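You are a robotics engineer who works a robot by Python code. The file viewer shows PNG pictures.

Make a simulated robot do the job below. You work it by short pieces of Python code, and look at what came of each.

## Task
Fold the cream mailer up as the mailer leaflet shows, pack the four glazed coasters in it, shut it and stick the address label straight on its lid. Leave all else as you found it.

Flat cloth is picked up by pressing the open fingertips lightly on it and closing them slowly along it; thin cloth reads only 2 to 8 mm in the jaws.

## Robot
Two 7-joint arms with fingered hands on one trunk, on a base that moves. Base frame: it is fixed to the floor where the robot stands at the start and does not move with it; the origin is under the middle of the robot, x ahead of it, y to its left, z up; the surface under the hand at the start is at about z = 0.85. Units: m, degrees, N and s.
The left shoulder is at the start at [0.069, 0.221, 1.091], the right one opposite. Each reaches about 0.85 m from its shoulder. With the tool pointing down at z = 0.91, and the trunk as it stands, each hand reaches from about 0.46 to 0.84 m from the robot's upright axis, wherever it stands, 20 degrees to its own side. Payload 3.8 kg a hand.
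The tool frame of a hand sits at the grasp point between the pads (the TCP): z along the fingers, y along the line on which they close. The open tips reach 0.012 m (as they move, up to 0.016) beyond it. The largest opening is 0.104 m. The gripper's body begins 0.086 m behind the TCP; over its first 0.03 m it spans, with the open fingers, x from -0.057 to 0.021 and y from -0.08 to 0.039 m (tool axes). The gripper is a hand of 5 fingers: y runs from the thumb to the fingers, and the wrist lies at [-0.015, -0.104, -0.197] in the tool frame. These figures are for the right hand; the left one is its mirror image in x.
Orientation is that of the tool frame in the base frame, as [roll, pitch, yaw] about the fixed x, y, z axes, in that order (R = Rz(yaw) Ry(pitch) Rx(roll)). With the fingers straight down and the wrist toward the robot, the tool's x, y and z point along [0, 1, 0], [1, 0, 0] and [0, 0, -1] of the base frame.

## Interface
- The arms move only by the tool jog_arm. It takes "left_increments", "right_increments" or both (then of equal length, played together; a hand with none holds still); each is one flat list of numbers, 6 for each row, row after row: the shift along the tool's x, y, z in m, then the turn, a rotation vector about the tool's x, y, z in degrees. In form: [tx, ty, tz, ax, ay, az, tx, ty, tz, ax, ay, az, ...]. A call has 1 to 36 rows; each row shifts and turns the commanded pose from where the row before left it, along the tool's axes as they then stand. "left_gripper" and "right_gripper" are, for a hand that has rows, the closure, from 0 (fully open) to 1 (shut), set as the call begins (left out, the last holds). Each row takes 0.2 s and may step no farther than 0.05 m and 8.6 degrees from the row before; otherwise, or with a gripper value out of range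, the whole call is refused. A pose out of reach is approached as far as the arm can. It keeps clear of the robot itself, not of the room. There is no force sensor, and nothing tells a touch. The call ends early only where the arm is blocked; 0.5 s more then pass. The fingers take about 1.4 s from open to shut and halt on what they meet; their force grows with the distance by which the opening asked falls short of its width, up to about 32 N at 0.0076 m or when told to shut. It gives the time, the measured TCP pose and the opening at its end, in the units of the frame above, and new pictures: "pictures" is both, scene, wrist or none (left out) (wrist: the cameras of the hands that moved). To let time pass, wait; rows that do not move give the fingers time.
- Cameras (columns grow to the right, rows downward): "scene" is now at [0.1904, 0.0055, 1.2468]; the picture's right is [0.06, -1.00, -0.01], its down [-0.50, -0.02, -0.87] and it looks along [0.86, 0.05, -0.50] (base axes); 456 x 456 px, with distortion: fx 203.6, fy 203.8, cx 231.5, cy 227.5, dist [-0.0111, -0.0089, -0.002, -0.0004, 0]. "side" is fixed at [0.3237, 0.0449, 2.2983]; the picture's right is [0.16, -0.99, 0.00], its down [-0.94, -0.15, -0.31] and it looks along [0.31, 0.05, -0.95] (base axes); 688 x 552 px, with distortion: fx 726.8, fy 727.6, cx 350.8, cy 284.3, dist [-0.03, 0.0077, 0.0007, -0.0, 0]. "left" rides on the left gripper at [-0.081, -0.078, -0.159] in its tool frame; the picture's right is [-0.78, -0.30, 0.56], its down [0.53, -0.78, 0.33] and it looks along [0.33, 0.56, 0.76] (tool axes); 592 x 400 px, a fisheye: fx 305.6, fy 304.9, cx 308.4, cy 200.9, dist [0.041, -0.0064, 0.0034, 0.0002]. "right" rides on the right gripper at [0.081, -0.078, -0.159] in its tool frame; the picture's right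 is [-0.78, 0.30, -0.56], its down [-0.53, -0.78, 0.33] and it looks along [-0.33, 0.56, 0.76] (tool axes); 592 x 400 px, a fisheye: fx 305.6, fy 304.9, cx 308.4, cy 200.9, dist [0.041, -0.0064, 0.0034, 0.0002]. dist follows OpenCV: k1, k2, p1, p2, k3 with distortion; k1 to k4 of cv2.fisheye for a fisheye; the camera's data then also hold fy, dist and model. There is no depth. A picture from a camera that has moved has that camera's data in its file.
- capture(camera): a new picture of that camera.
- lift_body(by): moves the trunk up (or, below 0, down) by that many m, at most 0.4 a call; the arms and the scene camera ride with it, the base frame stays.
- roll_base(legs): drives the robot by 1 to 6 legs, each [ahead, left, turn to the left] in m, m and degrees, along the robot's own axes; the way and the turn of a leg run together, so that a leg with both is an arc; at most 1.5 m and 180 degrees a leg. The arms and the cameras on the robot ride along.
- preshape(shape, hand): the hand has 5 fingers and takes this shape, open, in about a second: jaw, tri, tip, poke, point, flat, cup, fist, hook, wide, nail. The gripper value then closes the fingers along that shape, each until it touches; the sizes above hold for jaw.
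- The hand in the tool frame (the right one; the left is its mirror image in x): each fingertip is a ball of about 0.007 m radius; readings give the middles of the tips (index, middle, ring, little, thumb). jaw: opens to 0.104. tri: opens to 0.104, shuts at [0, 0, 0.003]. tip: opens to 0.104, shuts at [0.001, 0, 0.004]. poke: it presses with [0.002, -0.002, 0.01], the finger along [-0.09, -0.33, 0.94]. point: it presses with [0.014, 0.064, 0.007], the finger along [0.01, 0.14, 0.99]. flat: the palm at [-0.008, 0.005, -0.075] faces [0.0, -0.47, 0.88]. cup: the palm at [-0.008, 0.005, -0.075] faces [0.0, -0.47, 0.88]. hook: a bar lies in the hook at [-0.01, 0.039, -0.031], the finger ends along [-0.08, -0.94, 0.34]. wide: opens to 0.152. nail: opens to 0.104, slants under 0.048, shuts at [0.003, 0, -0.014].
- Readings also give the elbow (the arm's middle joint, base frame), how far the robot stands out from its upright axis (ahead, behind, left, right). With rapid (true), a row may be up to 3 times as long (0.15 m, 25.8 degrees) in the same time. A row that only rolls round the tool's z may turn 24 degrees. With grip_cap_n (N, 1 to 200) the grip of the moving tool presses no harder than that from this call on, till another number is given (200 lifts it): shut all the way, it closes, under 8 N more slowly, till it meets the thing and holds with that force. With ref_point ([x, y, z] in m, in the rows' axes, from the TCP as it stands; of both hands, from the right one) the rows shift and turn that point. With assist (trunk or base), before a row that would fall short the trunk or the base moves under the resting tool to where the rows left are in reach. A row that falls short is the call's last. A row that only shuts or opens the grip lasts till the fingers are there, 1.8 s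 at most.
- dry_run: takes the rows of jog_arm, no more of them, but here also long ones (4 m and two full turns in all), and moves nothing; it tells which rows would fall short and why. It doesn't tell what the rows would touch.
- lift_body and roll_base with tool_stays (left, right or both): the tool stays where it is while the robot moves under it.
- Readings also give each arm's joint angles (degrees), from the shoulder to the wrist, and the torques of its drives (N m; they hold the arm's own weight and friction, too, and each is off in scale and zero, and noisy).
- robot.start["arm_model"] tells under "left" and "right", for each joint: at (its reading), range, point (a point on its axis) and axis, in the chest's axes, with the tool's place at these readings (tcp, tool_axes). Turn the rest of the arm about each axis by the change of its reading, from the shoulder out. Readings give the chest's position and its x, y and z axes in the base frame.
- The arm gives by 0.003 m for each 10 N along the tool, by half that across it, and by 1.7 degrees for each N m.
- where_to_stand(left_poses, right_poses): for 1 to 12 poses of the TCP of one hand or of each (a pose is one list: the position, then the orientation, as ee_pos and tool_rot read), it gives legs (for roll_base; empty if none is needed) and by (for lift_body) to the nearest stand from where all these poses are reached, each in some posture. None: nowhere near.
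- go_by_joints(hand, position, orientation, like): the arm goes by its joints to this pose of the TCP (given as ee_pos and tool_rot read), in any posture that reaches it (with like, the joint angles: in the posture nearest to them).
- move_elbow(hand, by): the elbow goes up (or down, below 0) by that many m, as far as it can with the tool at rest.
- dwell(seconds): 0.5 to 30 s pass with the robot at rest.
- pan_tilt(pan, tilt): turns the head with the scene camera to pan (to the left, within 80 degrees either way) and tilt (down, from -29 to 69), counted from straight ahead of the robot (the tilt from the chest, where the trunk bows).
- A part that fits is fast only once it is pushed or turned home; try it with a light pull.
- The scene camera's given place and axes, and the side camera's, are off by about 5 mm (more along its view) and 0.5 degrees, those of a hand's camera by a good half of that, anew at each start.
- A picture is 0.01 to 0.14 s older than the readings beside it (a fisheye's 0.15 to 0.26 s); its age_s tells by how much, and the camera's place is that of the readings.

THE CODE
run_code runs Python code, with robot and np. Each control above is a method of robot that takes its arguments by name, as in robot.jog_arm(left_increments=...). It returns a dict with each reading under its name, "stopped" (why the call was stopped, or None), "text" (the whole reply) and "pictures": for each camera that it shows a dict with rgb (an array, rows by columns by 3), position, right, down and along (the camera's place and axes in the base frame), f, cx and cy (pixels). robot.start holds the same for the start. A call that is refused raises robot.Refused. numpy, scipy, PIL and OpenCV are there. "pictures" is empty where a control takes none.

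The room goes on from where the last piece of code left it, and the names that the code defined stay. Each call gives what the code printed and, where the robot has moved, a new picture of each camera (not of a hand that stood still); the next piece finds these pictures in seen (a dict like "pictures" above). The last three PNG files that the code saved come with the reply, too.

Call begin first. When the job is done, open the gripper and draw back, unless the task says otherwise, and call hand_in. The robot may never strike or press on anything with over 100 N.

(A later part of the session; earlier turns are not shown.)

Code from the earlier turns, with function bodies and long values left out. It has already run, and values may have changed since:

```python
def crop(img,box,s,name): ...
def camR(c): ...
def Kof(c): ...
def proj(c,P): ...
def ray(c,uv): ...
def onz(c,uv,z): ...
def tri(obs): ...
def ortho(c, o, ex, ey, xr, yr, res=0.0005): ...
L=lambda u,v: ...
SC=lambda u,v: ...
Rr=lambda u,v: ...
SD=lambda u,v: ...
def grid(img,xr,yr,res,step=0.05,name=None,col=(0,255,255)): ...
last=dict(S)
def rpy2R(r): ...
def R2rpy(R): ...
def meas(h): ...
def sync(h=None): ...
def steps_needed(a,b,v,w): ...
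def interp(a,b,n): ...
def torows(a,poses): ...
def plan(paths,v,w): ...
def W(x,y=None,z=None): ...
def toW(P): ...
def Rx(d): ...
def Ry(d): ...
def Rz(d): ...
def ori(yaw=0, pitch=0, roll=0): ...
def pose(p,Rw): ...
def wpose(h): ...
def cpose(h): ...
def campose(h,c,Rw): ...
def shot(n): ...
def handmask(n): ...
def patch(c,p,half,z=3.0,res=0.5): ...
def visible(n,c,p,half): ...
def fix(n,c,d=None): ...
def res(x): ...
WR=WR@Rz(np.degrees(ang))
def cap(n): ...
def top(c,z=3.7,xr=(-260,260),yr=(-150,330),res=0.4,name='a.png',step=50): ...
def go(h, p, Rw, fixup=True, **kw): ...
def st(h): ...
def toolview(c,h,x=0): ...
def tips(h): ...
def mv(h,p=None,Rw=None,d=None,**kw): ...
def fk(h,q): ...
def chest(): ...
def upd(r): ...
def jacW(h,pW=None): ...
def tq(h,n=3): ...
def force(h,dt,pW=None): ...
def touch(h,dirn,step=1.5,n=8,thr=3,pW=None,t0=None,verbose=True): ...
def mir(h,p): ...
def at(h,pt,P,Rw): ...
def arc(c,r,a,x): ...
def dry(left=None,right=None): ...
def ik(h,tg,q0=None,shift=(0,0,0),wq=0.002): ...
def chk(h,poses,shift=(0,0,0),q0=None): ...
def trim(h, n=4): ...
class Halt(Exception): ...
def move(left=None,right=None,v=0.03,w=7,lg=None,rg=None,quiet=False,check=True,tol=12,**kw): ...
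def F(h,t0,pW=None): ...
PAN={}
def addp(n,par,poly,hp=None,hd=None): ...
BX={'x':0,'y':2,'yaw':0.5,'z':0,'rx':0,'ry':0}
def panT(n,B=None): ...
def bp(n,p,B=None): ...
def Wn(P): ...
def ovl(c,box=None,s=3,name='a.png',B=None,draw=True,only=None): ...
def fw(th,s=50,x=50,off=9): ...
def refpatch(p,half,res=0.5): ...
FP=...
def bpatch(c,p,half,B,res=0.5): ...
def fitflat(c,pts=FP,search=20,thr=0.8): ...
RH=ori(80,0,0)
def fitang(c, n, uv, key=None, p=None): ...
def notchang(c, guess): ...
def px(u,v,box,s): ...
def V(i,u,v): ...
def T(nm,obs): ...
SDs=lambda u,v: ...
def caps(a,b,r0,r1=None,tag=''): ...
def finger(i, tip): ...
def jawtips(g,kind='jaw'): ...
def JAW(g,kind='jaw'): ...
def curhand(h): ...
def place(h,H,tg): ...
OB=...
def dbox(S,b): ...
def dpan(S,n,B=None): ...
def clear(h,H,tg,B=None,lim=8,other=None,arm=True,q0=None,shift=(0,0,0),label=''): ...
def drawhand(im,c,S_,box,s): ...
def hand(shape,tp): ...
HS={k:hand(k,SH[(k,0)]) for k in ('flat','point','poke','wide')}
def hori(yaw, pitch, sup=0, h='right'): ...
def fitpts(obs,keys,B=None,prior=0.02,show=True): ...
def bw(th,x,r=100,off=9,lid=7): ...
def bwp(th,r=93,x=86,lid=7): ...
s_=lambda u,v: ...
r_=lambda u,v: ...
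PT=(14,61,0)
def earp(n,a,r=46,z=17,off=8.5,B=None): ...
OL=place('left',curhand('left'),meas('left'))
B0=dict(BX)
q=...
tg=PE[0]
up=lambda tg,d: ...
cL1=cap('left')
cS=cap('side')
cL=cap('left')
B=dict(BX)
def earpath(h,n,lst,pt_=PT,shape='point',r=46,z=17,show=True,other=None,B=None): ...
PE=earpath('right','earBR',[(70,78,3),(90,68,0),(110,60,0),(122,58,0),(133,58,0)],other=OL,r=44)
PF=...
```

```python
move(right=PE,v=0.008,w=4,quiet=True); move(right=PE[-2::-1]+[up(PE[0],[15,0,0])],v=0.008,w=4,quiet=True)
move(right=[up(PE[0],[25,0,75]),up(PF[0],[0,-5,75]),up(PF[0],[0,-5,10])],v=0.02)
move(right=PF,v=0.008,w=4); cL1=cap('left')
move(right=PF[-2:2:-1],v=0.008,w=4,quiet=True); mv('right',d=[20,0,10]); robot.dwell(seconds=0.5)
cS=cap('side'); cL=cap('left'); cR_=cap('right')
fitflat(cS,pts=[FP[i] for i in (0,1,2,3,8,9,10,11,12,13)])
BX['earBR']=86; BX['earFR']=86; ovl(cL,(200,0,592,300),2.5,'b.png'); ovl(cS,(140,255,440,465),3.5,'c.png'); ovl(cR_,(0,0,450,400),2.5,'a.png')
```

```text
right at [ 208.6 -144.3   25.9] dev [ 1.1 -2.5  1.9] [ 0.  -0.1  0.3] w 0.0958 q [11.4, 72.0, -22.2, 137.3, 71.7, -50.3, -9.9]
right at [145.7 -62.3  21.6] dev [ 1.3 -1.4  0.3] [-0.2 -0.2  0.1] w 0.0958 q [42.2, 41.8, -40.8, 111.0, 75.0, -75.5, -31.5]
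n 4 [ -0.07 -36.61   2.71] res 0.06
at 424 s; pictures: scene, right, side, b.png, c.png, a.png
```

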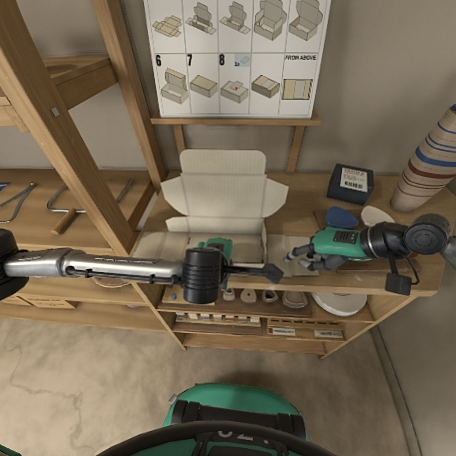

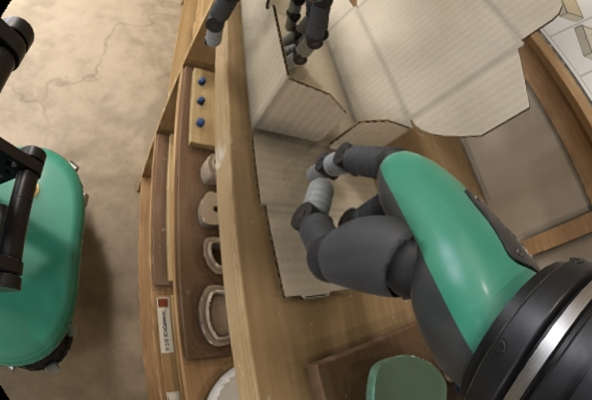

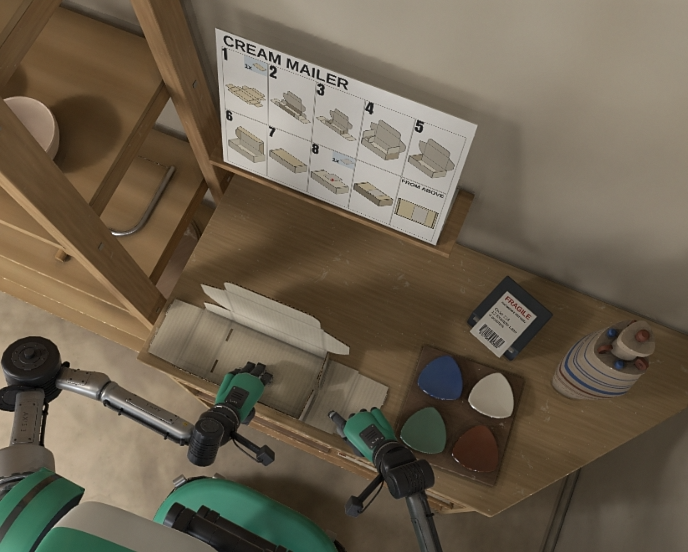

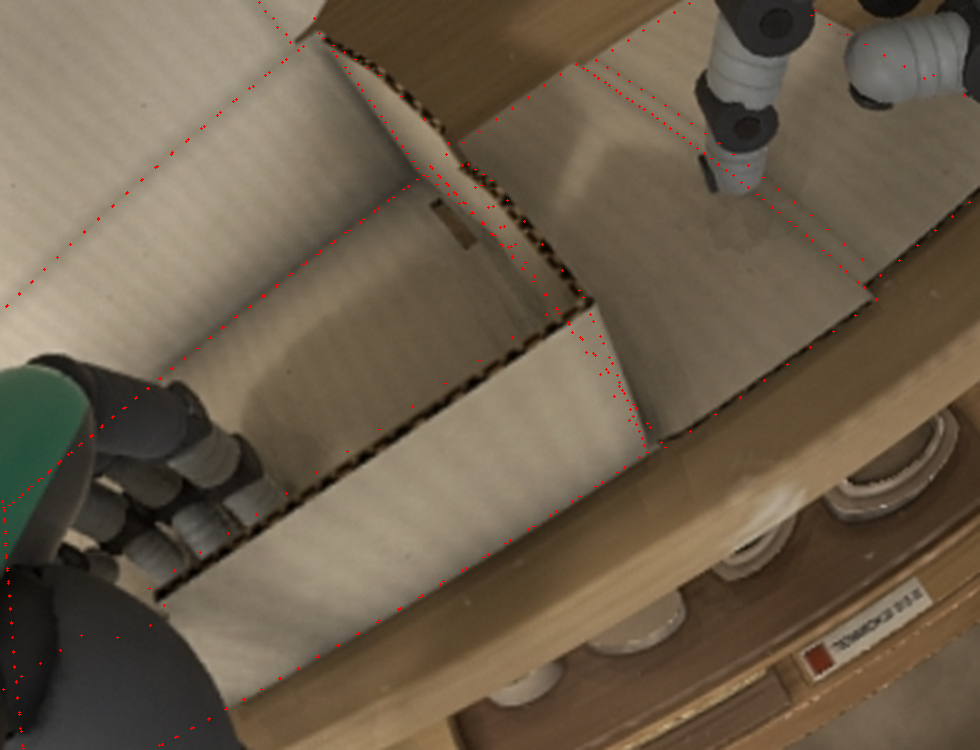

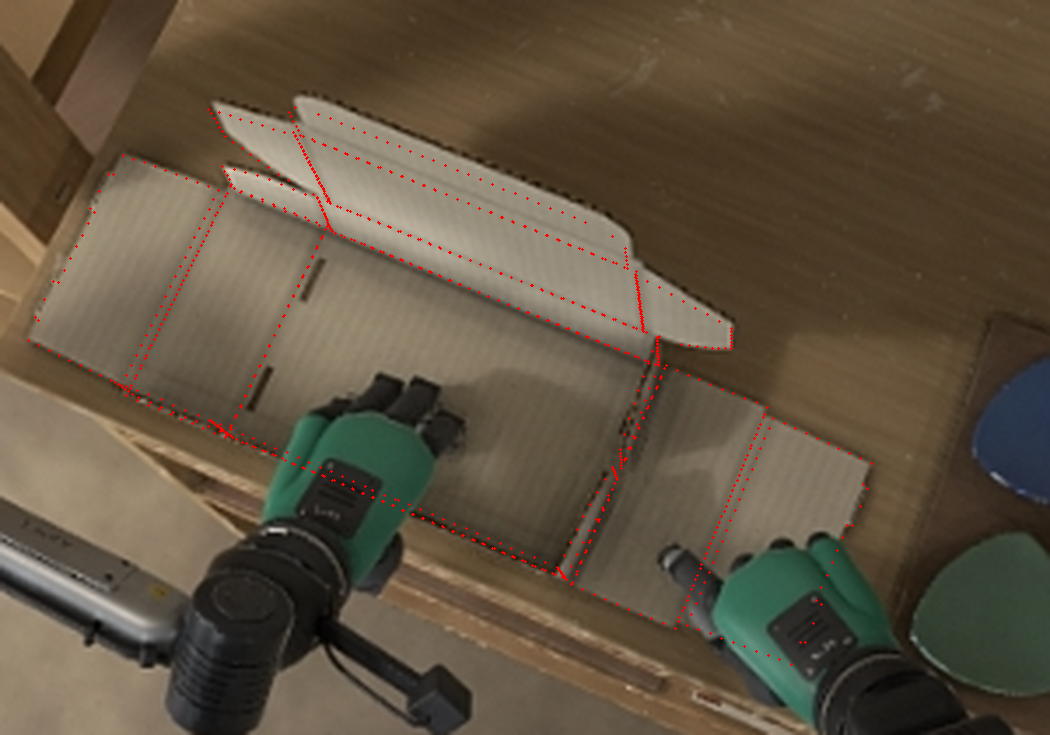

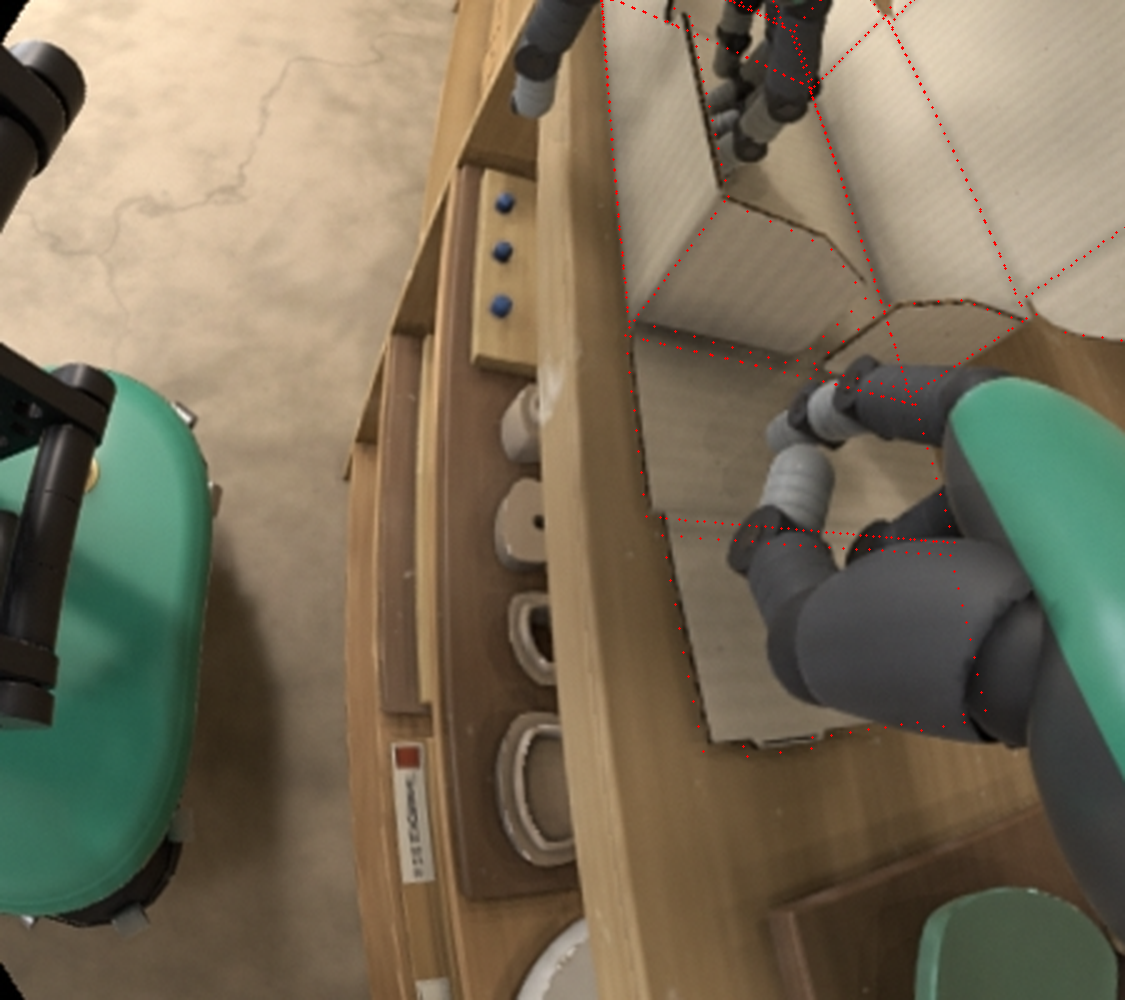

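```python
BX.update(front=86.5,back=87,earFR=92,earBR=85)
def mind(h,H,tg,B,target=(),tipc=None,other=None,roommargin=15,skip=()):
    S_,t=place(h,H,tg); best=(99,'')
    far=np.ones(len(S_),bool) if tipc is None else np.linalg.norm(S_[:,:3]-tipc,axis=1)>20
    for n,b in OB.items():
        d=dbox(S_,b)-(0 if n=='table' else roommargin)
        if n=='table': d=np.where(far,d,99)
        i=d.argmin()
        if d[i]<best[0]: best=(d[i],n+'/'+t[i])
    for n in PAN:
        if n in skip: continue
        d=dpan(S_,n,B)
        if n in target: d=np.where(far,d+3,99)
        elif n in('floor','sideL','sideR'): d=np.where(far,d,d+8)
        i=d.argmin()
        if d[i]<best[0]: best=(d[i],n+'/'+t[i])
    if other is not None:
        O=other[0][::2]; d=np.linalg.norm(S_[::2,None,:3]-O[None,:,:3],axis=-1)-S_[::2,None,3]-O[None,:,3]
        if d.min()-15<best[0]: best=(d.min()-15,'other')
    return best
def search(h,H,pt_,P,B,target,yaws,pitches,sups=(0,),other=None,n=5,skip=()):
    res=[]
    for yw in yaws:
        for pt in pitches:
            for sp in sups:
                tg=at(h,pt_,P,hori(yw,pt,sp,h)); d,w_=mind(h,H,tg,B,target,P,other,skip=skip); res.append((d,yw,pt,sp,w_,tg))
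    res.sort(key=lambda r:-r[0]); k=0
    for d,yw,pt,sp,w_,tg in res[:25]:
        q,e,ea,ptt=ik(h,tg); a=np.array([x[:4] for x in caps(ptt[5],ptt[4],33,36)+caps(ptt[4],ptt[3],40,65)])
        if e>1.5 or ea>1: continue
        print('  %.1f'%d,(yw,pt,sp),w_,np.round(q).astype(int),'arm-post %.0f'%min(dbox(a,OB['post']).min(),dbox(a,OB['rack']).min())); k+=1
        if k>=n: break
hold=pose(bp('floor',[25,-12,12]),ori(80,0,0)); clear('right',JAW(0.25),hold); OR=place('right',JAW(0.25),hold)
PK=(2,1,2)
for a in (0,40):
    P,B=earp('earBL',a,r=52,z=30)
    print('point',a); search('left',HS['point'],PT,P,B,['earBL'],range(-90,1,15),(-30,-15,0,15),(-30,0,30),OR)
    print('poke',a); search('left',HS['poke'],PK,P,B,['earBL'],range(-90,1,15),(-15,0,15,30),(-30,0,30),OR)
```

```text
r [25, -47, 15] q[50, 23, -51, 100, 64, -75, -25] TABLE/m 2; floor/m -0
point 0
  7.3 (-90, -30, 30) rack/wrist [  76   36  -58   61   79 -106  -42] arm-post -43
  4.0 (0, -15, 0) wingL/palm [ 74  66 -73 116  64 -76  50] arm-post 30
  -0.3 (-15, 0, 0) earBL/i [ 74  78 -81 122  56 -51  40] arm-post 36
  -0.7 (0, 0, 30) earBL/i [ 70  82 -83 126  48 -42  84] arm-post 57
  -0.7 (0, 0, 0) earBL/i [ 74  74 -81 127  44 -63  63] arm-post 71
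poke 0
  7.7 (-90, -15, 30) rack/wrist [  69   31  -49   57   84 -101  -45] arm-post -36
  6.3 (0, 30, 30) post/palm [ 58  78 -83 121 -22 -32 133] arm-post 66
  5.5 (-15, 30, 0) earBL/i [ 66  77 -87 122  -8 -32  89] arm-post 62
  3.7 (0, 15, 30) post/wrist [ 67  77 -83 119  23 -32  99] arm-post 38
  2.2 (0, 30, 0) wingL/i [ 67  71 -89 126  -7 -55  94] arm-post 97
point 40
  10.1 (0, -15, 30) earBL/i [ 72  79 -76 126  70 -58  75] arm-post 47
  9.3 (0, -30, 0) earBL/i [ 74  60 -67 109  75 -91  46] arm-post 16
  7.5 (-15, -30, 0) earBL/i [ 74  60 -67 107  77 -90  29] arm-post 6
  6.6 (0, 0, 30) earBL/i [ 70  86 -85 134  43 -43  90] arm-post 92
  5.3 (-30, -30, 0) earBL/i [ 74  59 -66 104  78 -89  12] arm-post -5
poke 40
  11.6 (0, 30, 30) earBL/i [ 60  82 -88 128 -26 -36 136] arm-post 102
  8.3 (0, 15, 30) earBL/t [ 66  81 -85 127  17 -35 105] arm-post 73
  8.1 (0, 15, 0) earBL/i [ 72  72 -86 130  20 -59  78] arm-post 98
  7.1 (0, 0, 30) earBL/t [ 70  77 -80 121  51 -44  81] arm-post 37
  5.3 (-15, 15, 0) earBL/i [ 73  78 -87 127  28 -41  62] arm-post 71
at 424 s; pictures: none, as the robot has not moved
```

```python
def earpath(h,n,lst,pt_=PT,shape='point',show=True,other=None,B=None):
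    out=[];q=None
    for a,yw,pt,sp,r,z in lst:
        P,B_=earp(n,a,r,z,B=B); tg=at(h,pt_,P,hori(yw,pt,sp,h)); out.append(tg)
        if a<0: B_=B or BX
        if show: q=clear(h,HS[shape],tg,B_,q0=q,other=other,label=a)
    return out
PE=earpath('left','earBL',[(-8,-12,28,5,53,32),(5,-12,27,5,53,31),(25,-10,22,5,51,28),(45,-12,15,0,48,24),(70,-22,10,0,46,20),(95,-35,8,0,45,18),(115,-42,8,0,44,18),(130,-45,8,0,44,18)],PK,'poke',other=OR)
clear('left',HS['poke'],up(PE[0],[-3,0,40]),other=OR); clear('left',HS['poke'],up(PE[0],[-3,-60,50]),other=OR)
PF=earpath('left','earFL',[(-15,-35,10,0,46,18),(0,-35,10,0,46,18),(30,-40,10,0,46,18),(60,-45,8,0,45,18),(90,-50,8,0,44,18),(110,-55,8,0,44,18),(127,-60,8,0,44,18)],PT,'point',other=OR,B=dict(BX,earBL=86))
```

```text
-8 l [-162, 38, 35] q[67, 76, -86, 121, -1, -32, 89] earBL/m 5; wingL/i 3
5 l [-164, 26, 35] q[67, 78, -87, 123, 0, -32, 88] earBL/i 0
25 l [-159, 9, 33] q[69, 78, -87, 126, 10, -38, 82] earBL/i 0
45 l [-149, -5, 30] q[74, 76, -89, 128, 24, -45, 68] earBL/i 0
70 l [-132, -16, 27] q[77, 75, -90, 126, 40, -41, 50] earBL/i -8
95 l [-112, -20, 25] q[81, 73, -92, 122, 57, -36, 28] earBL/m -9; wingL/palm 4
115 l [-97, -17, 25] q[82, 70, -92, 119, 66, -34, 15] back/r 7; earBL/m -9; wingL/palm -1
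130 l [-86, -12, 25] q[82, 68, -92, 117, 70, -34, 10] back/l -3; lid/palm -3; earBL/i -8; wingL/palm -7; OTHER m/i 28
 l [-165, 38, 75] q[72, 79, -85, 124, 10, -33, 81] wingL/i 0
 l [-165, -22, 85] q[71, 89, -86, 137, 5, -35, 86] 
-15 l [-188, -172, 9] IK FAIL 2 1 q[31, 111, -64, 143, 21, -9, 56] 
0 l [-193, -161, 10] q[28, 110, -60, 142, 23, -9, 55] earFL/i -1
30 l [-195, -132, 11] q[6, 112, -36, 135, 27, -2, 55] earFL/i -0
60 l [-185, -108, 15] q[-13, 119, -16, 130, 29, 2, 58] earFL/i -0
90 l [-167, -94, 15] q[-22, 123, -6, 127, 29, 6, 59] earFL/i -0
110 l [-154, -88, 15] q[-27, 127, -2, 124, 28, 10, 59] earFL/i -0
127 l [-143, -86, 15] q[-30, 129, 1, 122, 27, 13, 59] earFL/i 0
at 424 s; pictures: none, as the robot has not moved
```

```python
for a in (70,100,130):
    P,B=earp('earBL',a,r=48,z=22)
    print('poke',a); search('left',HS['poke'],PK,P,B,['earBL'],range(-30,31,10),(10,20,30,40),(-15,0,15,30),OR,n=4)
    print('point',a); search('left',HS['point'],PT,P,B,['earBL'],range(-50,11,10),(-15,0,15),(-15,0,15),OR,n=3)
```

```text
poke 70
  11.3 (-10, 30, 30) earBL/i [ 57  82 -86 126 -34 -25 140] arm-post 97
  10.8 (-10, 40, 30) earBL/i [ 60  81 -96 123 -62 -35 161] arm-post 110
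  10.4 (0, 30, 30) earBL/t [ 59  80 -90 130 -28 -41 135] arm-post 123
  10.3 (-20, 30, 30) earBL/i [  5  76 -28 120  -1  -6  96] arm-post 71
point 70
  7.9 (-20, 0, 15) earBL/i [ 72  85 -84 129  61 -41  46] arm-post 68
  7.6 (-20, -15, 15) earBL/i [ 71  75 -74 121  76 -63  40] arm-post 35
  7.6 (-30, 0, 15) post/palm [ 71  84 -81 124  77 -39  23] arm-post 42
poke 100
  10.6 (10, 20, 30) earBL/i [ 60  72 -86 134  -4 -59 124] arm-post 143
  10.5 (20, 20, 30) earBL/t [ 60  66 -86 135  -5 -74 128] arm-post 152
  10.5 (10, 10, 30) earBL/i [ 64  72 -82 133  16 -58 114] arm-post 122
  8.8 (0, 20, 30) earBL/i [ 61  77 -86 132  -2 -43 118] arm-post 123
point 100
  9.0 (-40, 15, 15) post/wrist [ 62  86 -81 121  99 -18 -11] arm-post 51
  8.7 (-40, 15, 0) earFL/t [ 71  87 -90 126  66 -18   8] arm-post 68
  8.2 (10, -15, 15) earBL/i [ 71  67 -74 131  57 -78  87] arm-post 100
poke 130
  8.5 (30, 10, 30) earBL/i [ 60  55 -79 130  11 -87 128] arm-post 131
  7.2 (20, 20, 30) earBL/i [ 60  61 -85 132  -4 -77 127] arm-post 146
  6.9 (30, 20, 30) front/palm [ 59  54 -85 131  -4 -91 131] arm-post 140
  5.9 (20, 10, 30) earBL/i [ 62  61 -80 131  12 -75 122] arm-post 130
point 130
  10.9 (-40, 15, 15) earBL/i [ 63  82 -82 121  86 -19   2] arm-post 48
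  10.2 (-50, 15, -15) earBL/i [ 75  82 -92 124  66 -19  -9] arm-post 55
  10.1 (-40, 15, 0) earBL/i [ 74  82 -93 126  56 -20  19] arm-post 66
at 424 s; pictures: none, as the robot has not moved
```

```python
PE=earpath('left','earBL',[(-8,-12,28,5,55,32),(5,-12,28,8,53,31),(25,-11,27,15,51,28),(45,-10,27,22,49,25),(70,-8,26,30,48,22),(100,6,20,30,47,21),(118,18,16,30,47,21),(131,25,14,30,47,21)],PK,'poke',other=OR)
mv('left',d=[0,0,85],v=0.015)
mv('left',[-130,-130,110],ori(-15,15,0))
upd(robot.preshape(shape='poke',hand='left'))
mv('right',d=[0,0,80]); upd(robot.preshape(shape='jaw',hand='right'))
hp=bp('floor',[25,-12,0]); RH=ori(80,0,0)
mv('right',[hp[0],hp[1],110],RH,rg=0.25); mv('right',[hp[0],hp[1],30]); trim('right',2); mv('right',d=[0,0,-12])
t0r=touch('right',[0,0,-1],thr=11,n=10); print(np.round(tips('right'),1))
cS=cap('side'); fitflat(cS,pts=[FP[i] for i in (0,1,2,3,8,9,10,11,12,13)])
```

```text
-8 l [-164, 39, 35] q[67, 76, -86, 121, -1, -32, 89] earBL/t 5; wingL/palm 4
5 l [-164, 26, 35] q[66, 79, -86, 122, -3, -30, 94] earBL/i 0
25 l [-159, 9, 32] q[63, 81, -85, 124, -5, -27, 102] earBL/i 0
45 l [-150, -6, 30] q[60, 83, -84, 126, -13, -26, 115] earBL/i 0
70 l [-133, -19, 27] q[56, 82, -83, 127, -19, -27, 127] earBL/i -0
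100 l [-108, -24, 27] q[58, 74, -84, 133, -4, -52, 121] earBL/i -0
118 l [-93, -21, 27] q[59, 64, -82, 133, 2, -72, 124] earBL/i -0
131 l [-83, -17, 27] q[59, 58, -81, 131, 5, -82, 126] earBL/i -0; OTHER i/t 27
Traceback (most recent call last):
  File "code73", line 4, in <module>
    mv('left',[-130,-130,110],ori(-15,15,0))
    ~~^^^^^^^^^^^^^^^^^^^^^^^^^^^^^^^^^^^^^^
  File "code17", line 10, in mv
    return move(**{h:pose(p,Rc if Rw is None else Rw)},**kw)
  File "code26", line 10, in move
    if 'fall short' in t or 'every row' not in t: raise Halt('DRY: '+t[:700])
                                                  ^^^^^^^^^^^^^^^^^^^^^^^^^^^
Halt: DRY: left hand would fall short: row 2, 3, 4, 5 (row 2: joint 4 at its end (1 is at the shoulder); short by 0.021 m and 3.0 degrees; the last pose is in reach with the trunk moved by 0.1 m; with assist the robot looks for a place from which the rows are in reach)
left fingertips at the last pose, as now bent (base frame): [[0.56, 0.383, 0.967], [0.568, 0.398, 0.967], [0.575, 0.412, 0.971], [0.582, 0.427, 0.983], [0.495, 0.428, 0.947]]
at 426 s; pictures: scene, left, side
```

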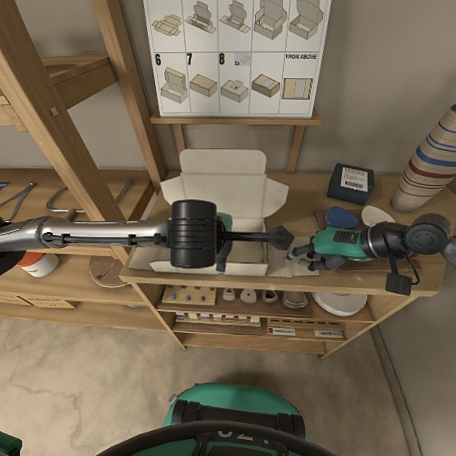

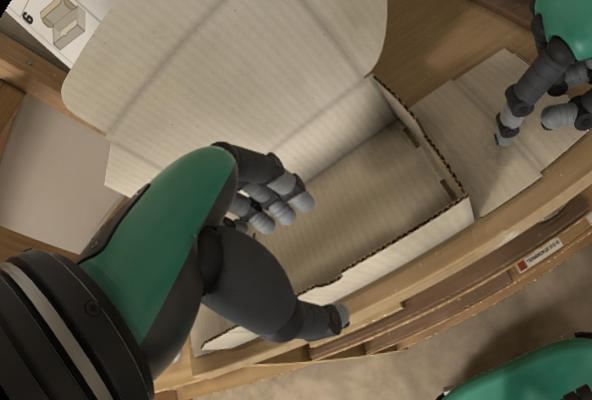

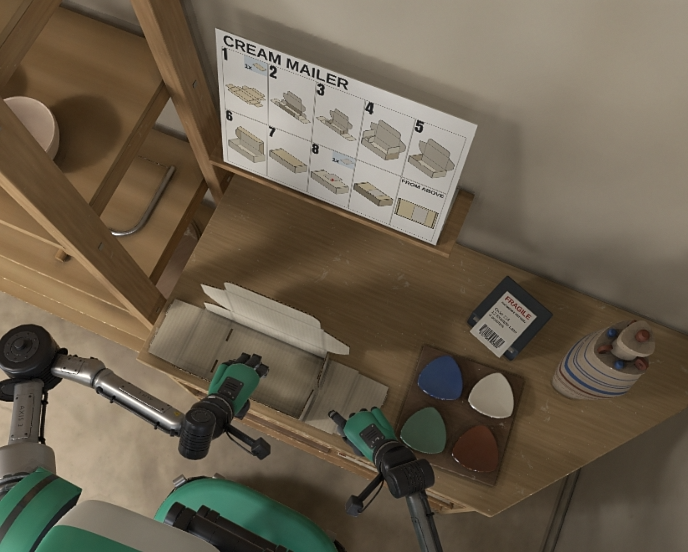

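```python
mv('right',d=[0,0,80])
r=upd(robot.roll_base(legs=[[-0.06,0,0]])); sync(); print(r['stopped'],toW(chest()[0]))
mv('left',[-140,-100,120],ori(-12,20,0))
upd(robot.preshape(shape='poke',hand='left')); upd(robot.preshape(shape='jaw',hand='right'))
hp=bp('floor',[25,-12,0]); RH=ori(80,0,0)
mv('right',[hp[0],hp[1],110],RH,rg=0.25); mv('right',[hp[0],hp[1],30]); trim('right',2); mv('right',d=[0,0,-12])
t0r=touch('right',[0,0,-1],thr=11,n=10); print(np.round(tips('right'),1))
cS=cap('side'); fitflat(cS,pts=[FP[i] for i in (0,1,2,3,8,9,10,11,12,13)])
OR=place('right',curhand('right'),meas('right'))
PE=earpath('left','earBL',[(-8,-12,28,5,55,32),(5,-12,28,8,53,31),(25,-11,27,15,51,28),(45,-10,27,22,49,25),(70,-8,26,30,48,22),(100,6,20,30,47,21),(118,18,16,30,47,21),(131,25,14,30,47,21)],PK,'poke',other=OR)
AP=[up(PE[0],[-20,-70,60]),up(PE[0],[-20,-50,10]),up(PE[0],[-20,0,3])]
for tg in AP: clear('left',HS['poke'],tg,other=OR)
```

```text
None [  60.0159 -551.8921  318.9   ]
right trim [ 0.4 -2.4  2.2] [0.  0.  0.1]
[ 25.5 -47.4  16.5] [ 24.3 -47.1  16.3] F [ 1.1 -0.4  1. ]
[ 25.5 -47.4  15. ] [ 24.3 -47.2  15.5] F [ 0.  -0.1  1.3]
[ 25.5 -47.4  13.5] [ 24.8 -47.1  15. ] F [-0.6 -0.6  2.5]
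[ 25.5 -47.4  12. ] [ 24.6 -47.1  14.4] F [-0.7 -1.9  4.7]
[ 25.5 -47.4  10.5] [ 24.7 -47.2  14.3] F [-0.4 -1.4  9.6]
[ 25.5 -47.4   9. ] [ 24.3 -47.1  14.2] F [-0.8 -0.6 10.3]
[ 25.5 -47.4   7.5] [ 24.3 -47.1  14.2] F [-0.3 -0.2 13.4]
[[-22.4 -45.7  10.3]
 [-19.1 -28.1  11.5]
 [-17.1 -10.7  15.5]
 [-15.7   3.5  30.4]
 [ 71.8 -54.8  10. ]]
n 3 [ -0.07 -36.26   2.73] res 0.05
-8 l [-164, 39, 35] q[60, 67, -73, 108, 12, -29, 74] earBL/t 5; wingL/palm 4
5 l [-164, 27, 35] q[58, 69, -72, 110, 11, -27, 77] earBL/i 0
25 l [-159, 9, 32] q[55, 72, -70, 112, 11, -25, 84] earBL/i 0
45 l [-150, -6, 30] q[49, 73, -67, 114, 6, -23, 94] earBL/i 0
70 l [-133, -19, 27] q[43, 72, -62, 116, 2, -23, 105] earBL/i -0
100 l [-108, -24, 27] q[45, 65, -63, 122, 5, -49, 107] earBL/i -0
118 l [-93, -21, 27] q[47, 56, -62, 122, 6, -68, 110] earBL/i -0
131 l [-83, -16, 27] q[48, 49, -62, 120, 5, -78, 113] earBL/i -0; OTHER m/t 26
 l [-184, -31, 95] q[66, 84, -76, 126, 18, -31, 75] POST/palm 20
 l [-184, -11, 45] q[59, 78, -75, 119, 7, -28, 81] POST/palm 16
 l [-184, 39, 38] q[61, 69, -73, 107, 14, -26, 72] POST/wrist 6
at 444 s; pictures: scene, right, left, side
```

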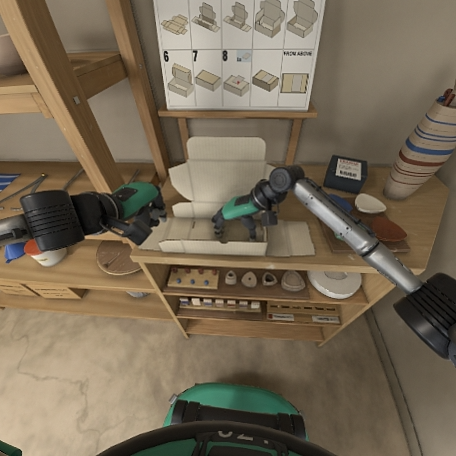

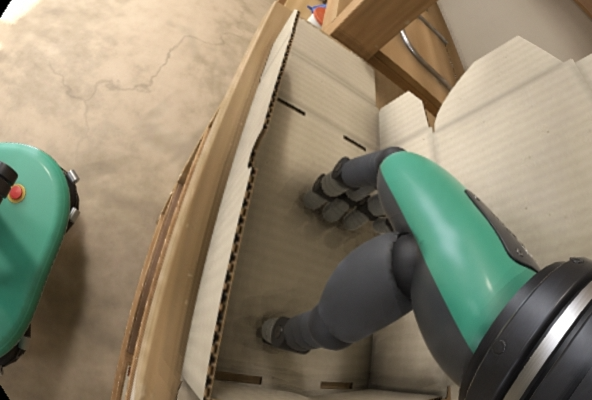

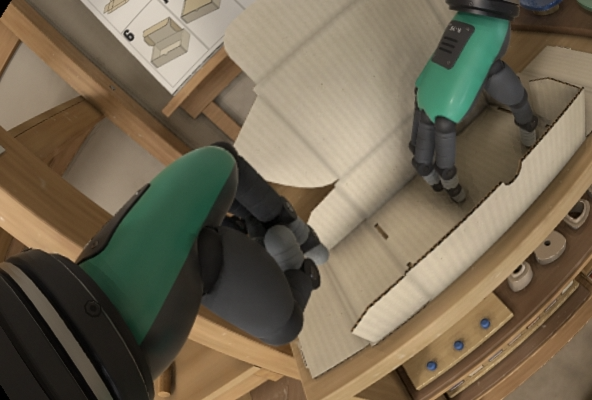

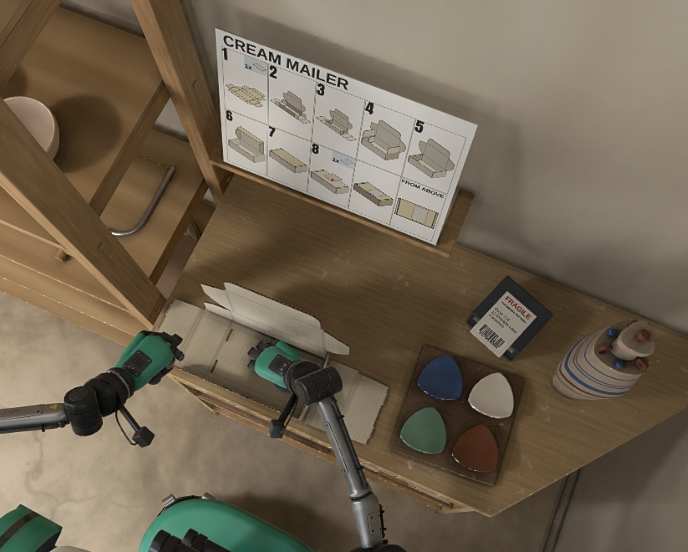

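```python
R0=hori(-2,28,5,'left')
AP=[at('left',PK,P,R0) for P in ([-180,-40,100],[-186,-10,45],[-186,37,35])]
for tg in AP: clear('left',HS['poke'],tg,other=OR)
move(left=AP[:2],v=0.02); trim('left',3); print(np.round(np.array(last['left_fingertips'])*1000))
move(left=[AP[2],PE[0]],v=0.008,w=4)
cR_=cap('right'); ovl(cR_,(250,0,500,200),4,'a.png'); ovl(cap('side'),(120,255,330,430),4,'b.png')
```

```text
l [-182, -42, 101] q[66, 83, -76, 132, 11, -47, 85] 
 l [-188, -12, 46] q[60, 76, -76, 122, 2, -42, 89] POST/palm 23
 l [-188, 35, 36] q[60, 68, -74, 111, 5, -39, 84] POST/palm 23
left at [-187.5  -12.3   47.1] dev [ 0.6 -0.6  1. ] [ 0.   0.1 -0.3] w 0.0001 q [63.0, 75.9, -79.9, 121.7, 1.6, -41.9, 90.0]
left trim [ 0.3 -0.2  0.3] [ 0.1  0.1 -0.2]
[[ -3.  -0.   3.]
 [  9.  -4. -47.]
 [ 26.  -7. -55.]
 [ 36.  -8. -62.]
 [ -6.  -4. -41.]]
left at [-166.6   38.4   34.2] dev [-2.5 -0.5 -1. ] [0.  0.1 0.5] w 0.0001 q [68.7, 68.0, -83.3, 108.4, 7.8, -28.4, 80.9]
at 453 s; pictures: scene, right, left, side, a.png, b.png
```

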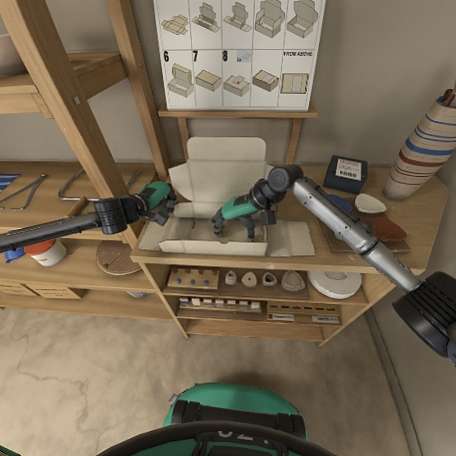

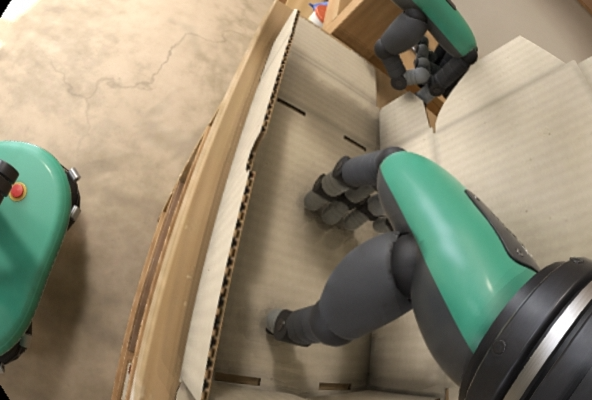

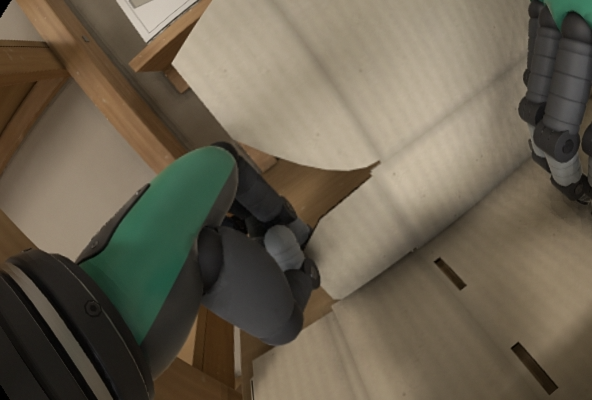

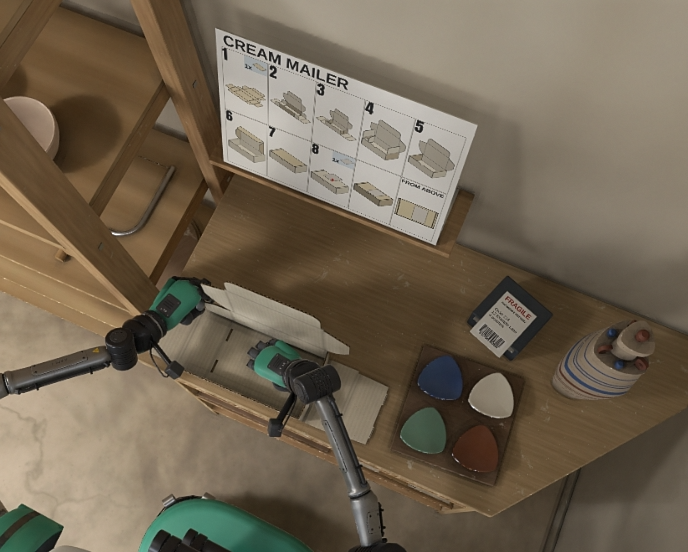

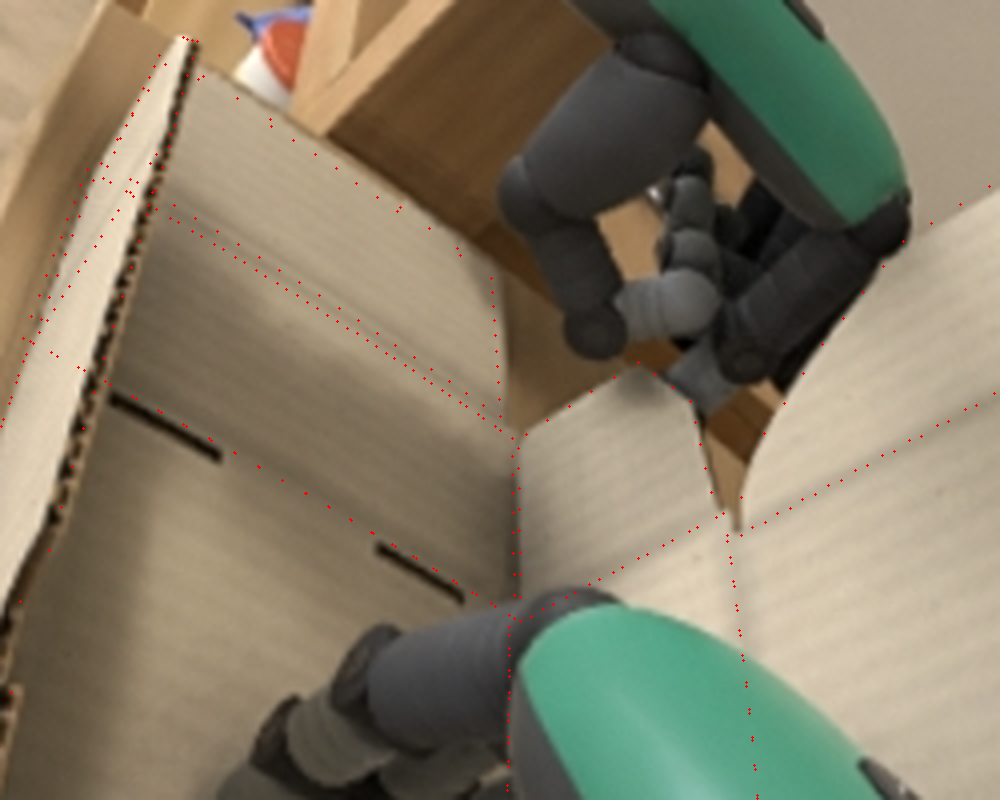

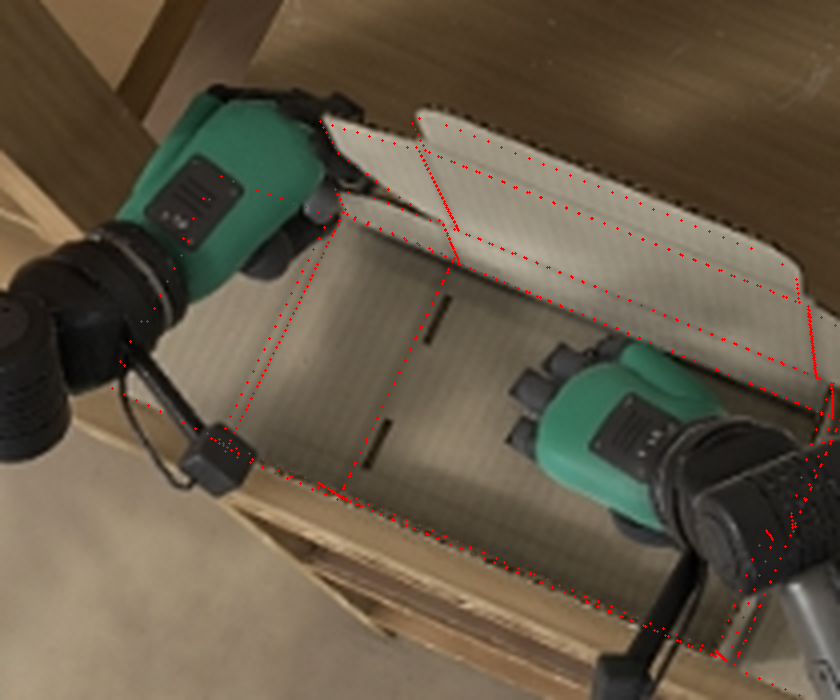

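```python
move(left=PE[1:5],v=0.008,w=4); c0=cap('right')
move(left=PE[5:],v=0.008,w=4); c1=cap('right')
move(left=PE[-2:3:-1],v=0.008,w=4,quiet=True); mv('left',d=[-12,-12,0],v=0.008); robot.dwell(seconds=0.5)
cR_=cap('right'); cS=cap('side'); fitflat(cS,pts=[FP[i] for i in (0,1,2,3,8,9,10,11,12,13)])
ovl(c1,(230,0,500,250),3.5,'c.png',dict(BX,earBL=131)); BX['earBL']=86
ovl(cR_,(230,0,500,250),3.5,'a.png'); ovl(cS,(120,255,330,430),4,'b.png')
```

```text
left at [-132.6  -20.    27.7] dev [ 0.1 -1.4  0.3] [-0.2  0.1  0.3] w 0.0001 q [52.0, 73.4, -72.2, 116.7, -2.6, -23.5, 111.1]
left at [-84.3 -18.4  28.1] dev [-1.6 -2.1  1.4] [-0.1 -0.2 -0.1] w 0.0001 q [56.5, 52.0, -71.9, 120.2, 7.9, -77.1, 118.2]
n 3 [  0.1  -36.4    2.74] res 0.18
at 462 s; pictures: scene, left, side, c.png, a.png, b.png
```

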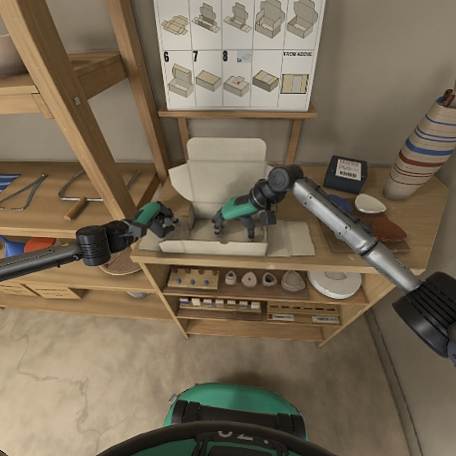

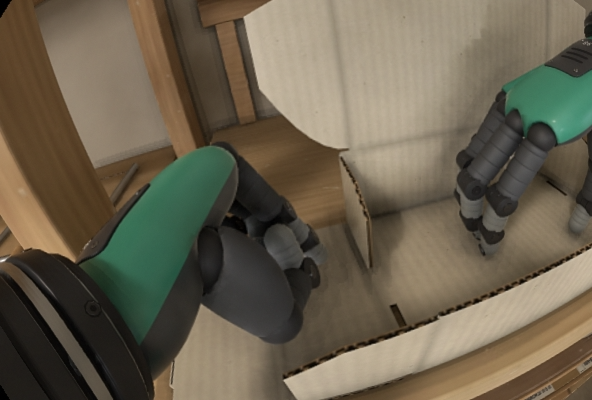

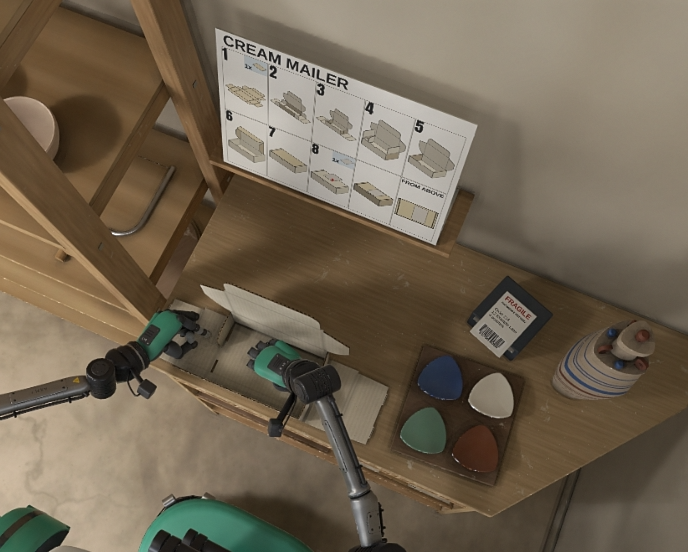

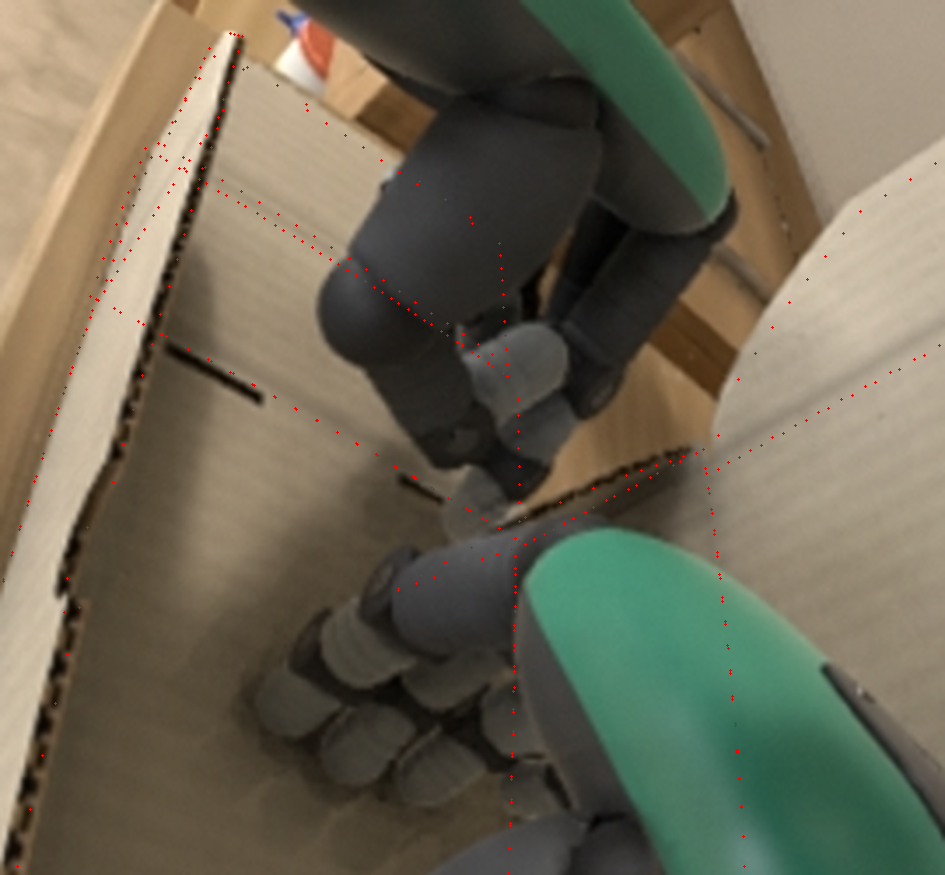

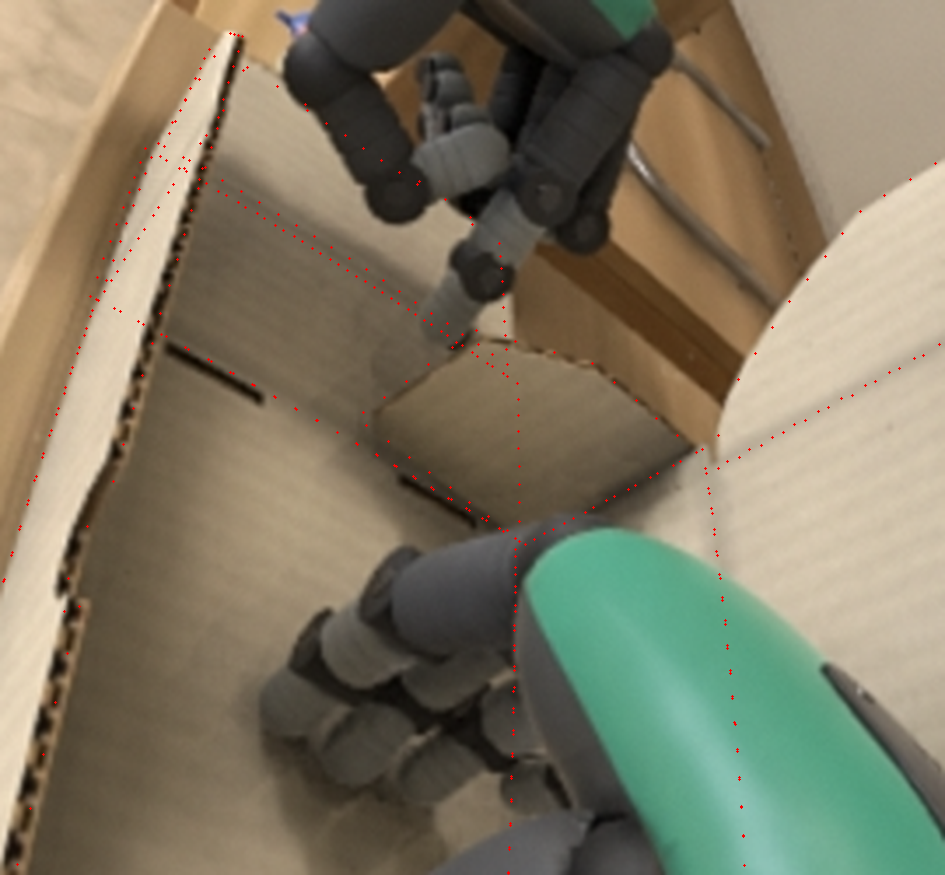

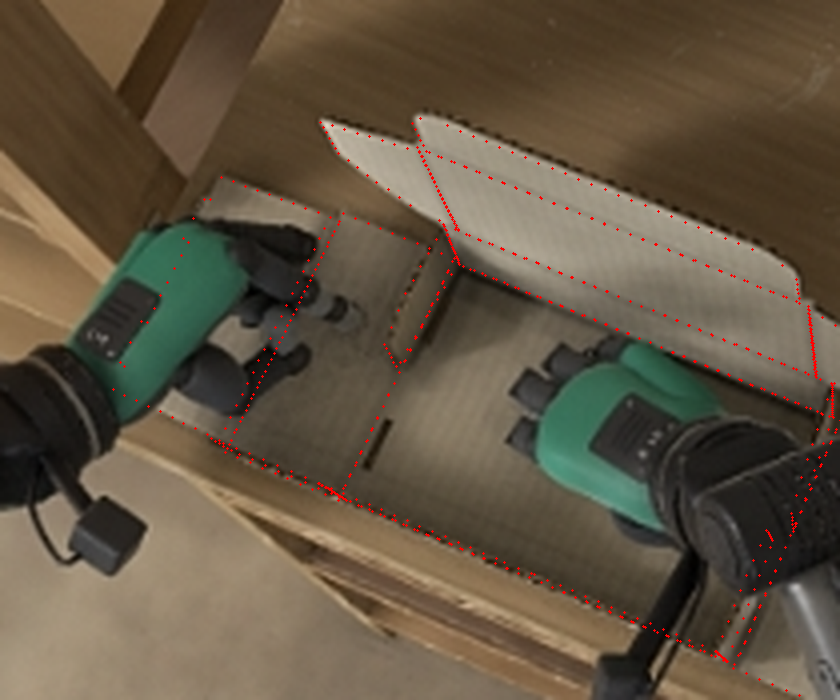

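```python
BX['earBL']=87
mv('left',d=[0,0,75],v=0.015); mv('left',[-150,-95,105],ori(-20,5,0))
upd(robot.preshape(shape='point',hand='left'))
PF=earpath('left','earFL',[(-15,-20,0,0,46,18),(0,-20,0,0,46,18),(30,-25,0,0,46,18),(60,-32,0,0,45,18),(90,-42,0,0,44,18),(110,-50,0,0,44,18),(129,-58,0,0,44,18)],PT,'point',other=OR)
dry(left=[up(PF[0],[0,0,80])]+PF)
```

```text
-15 l [-176, -183, 20] q[66, 93, -81, 141, 47, -45, 45] 
0 l [-181, -172, 20] q[66, 92, -81, 139, 49, -45, 43] earFL/i -3
30 l [-184, -145, 22] q[68, 88, -80, 132, 58, -43, 31] earFL/i -2
60 l [-177, -120, 23] q[69, 83, -79, 126, 67, -43, 17] earFL/i -1
90 l [-163, -101, 24] q[71, 78, -78, 119, 78, -44, 0] earFL/i -0
110 l [-152, -93, 24] q[71, 74, -77, 115, 86, -45, -12] earFL/i 0
129 l [-141, -89, 23] q[71, 71, -76, 111, 92, -48, -24] earFL/i 0
left hand would fall short: row 1 (row 1: joint 4 at its end (1 is at the shoulder); short by 0.007 m and 0.0 degrees; another posture of the arm reaches the last pose; with assist the robot looks for a place from which the rows are in reach)
at 466 s; pictures: scene, left, side
```

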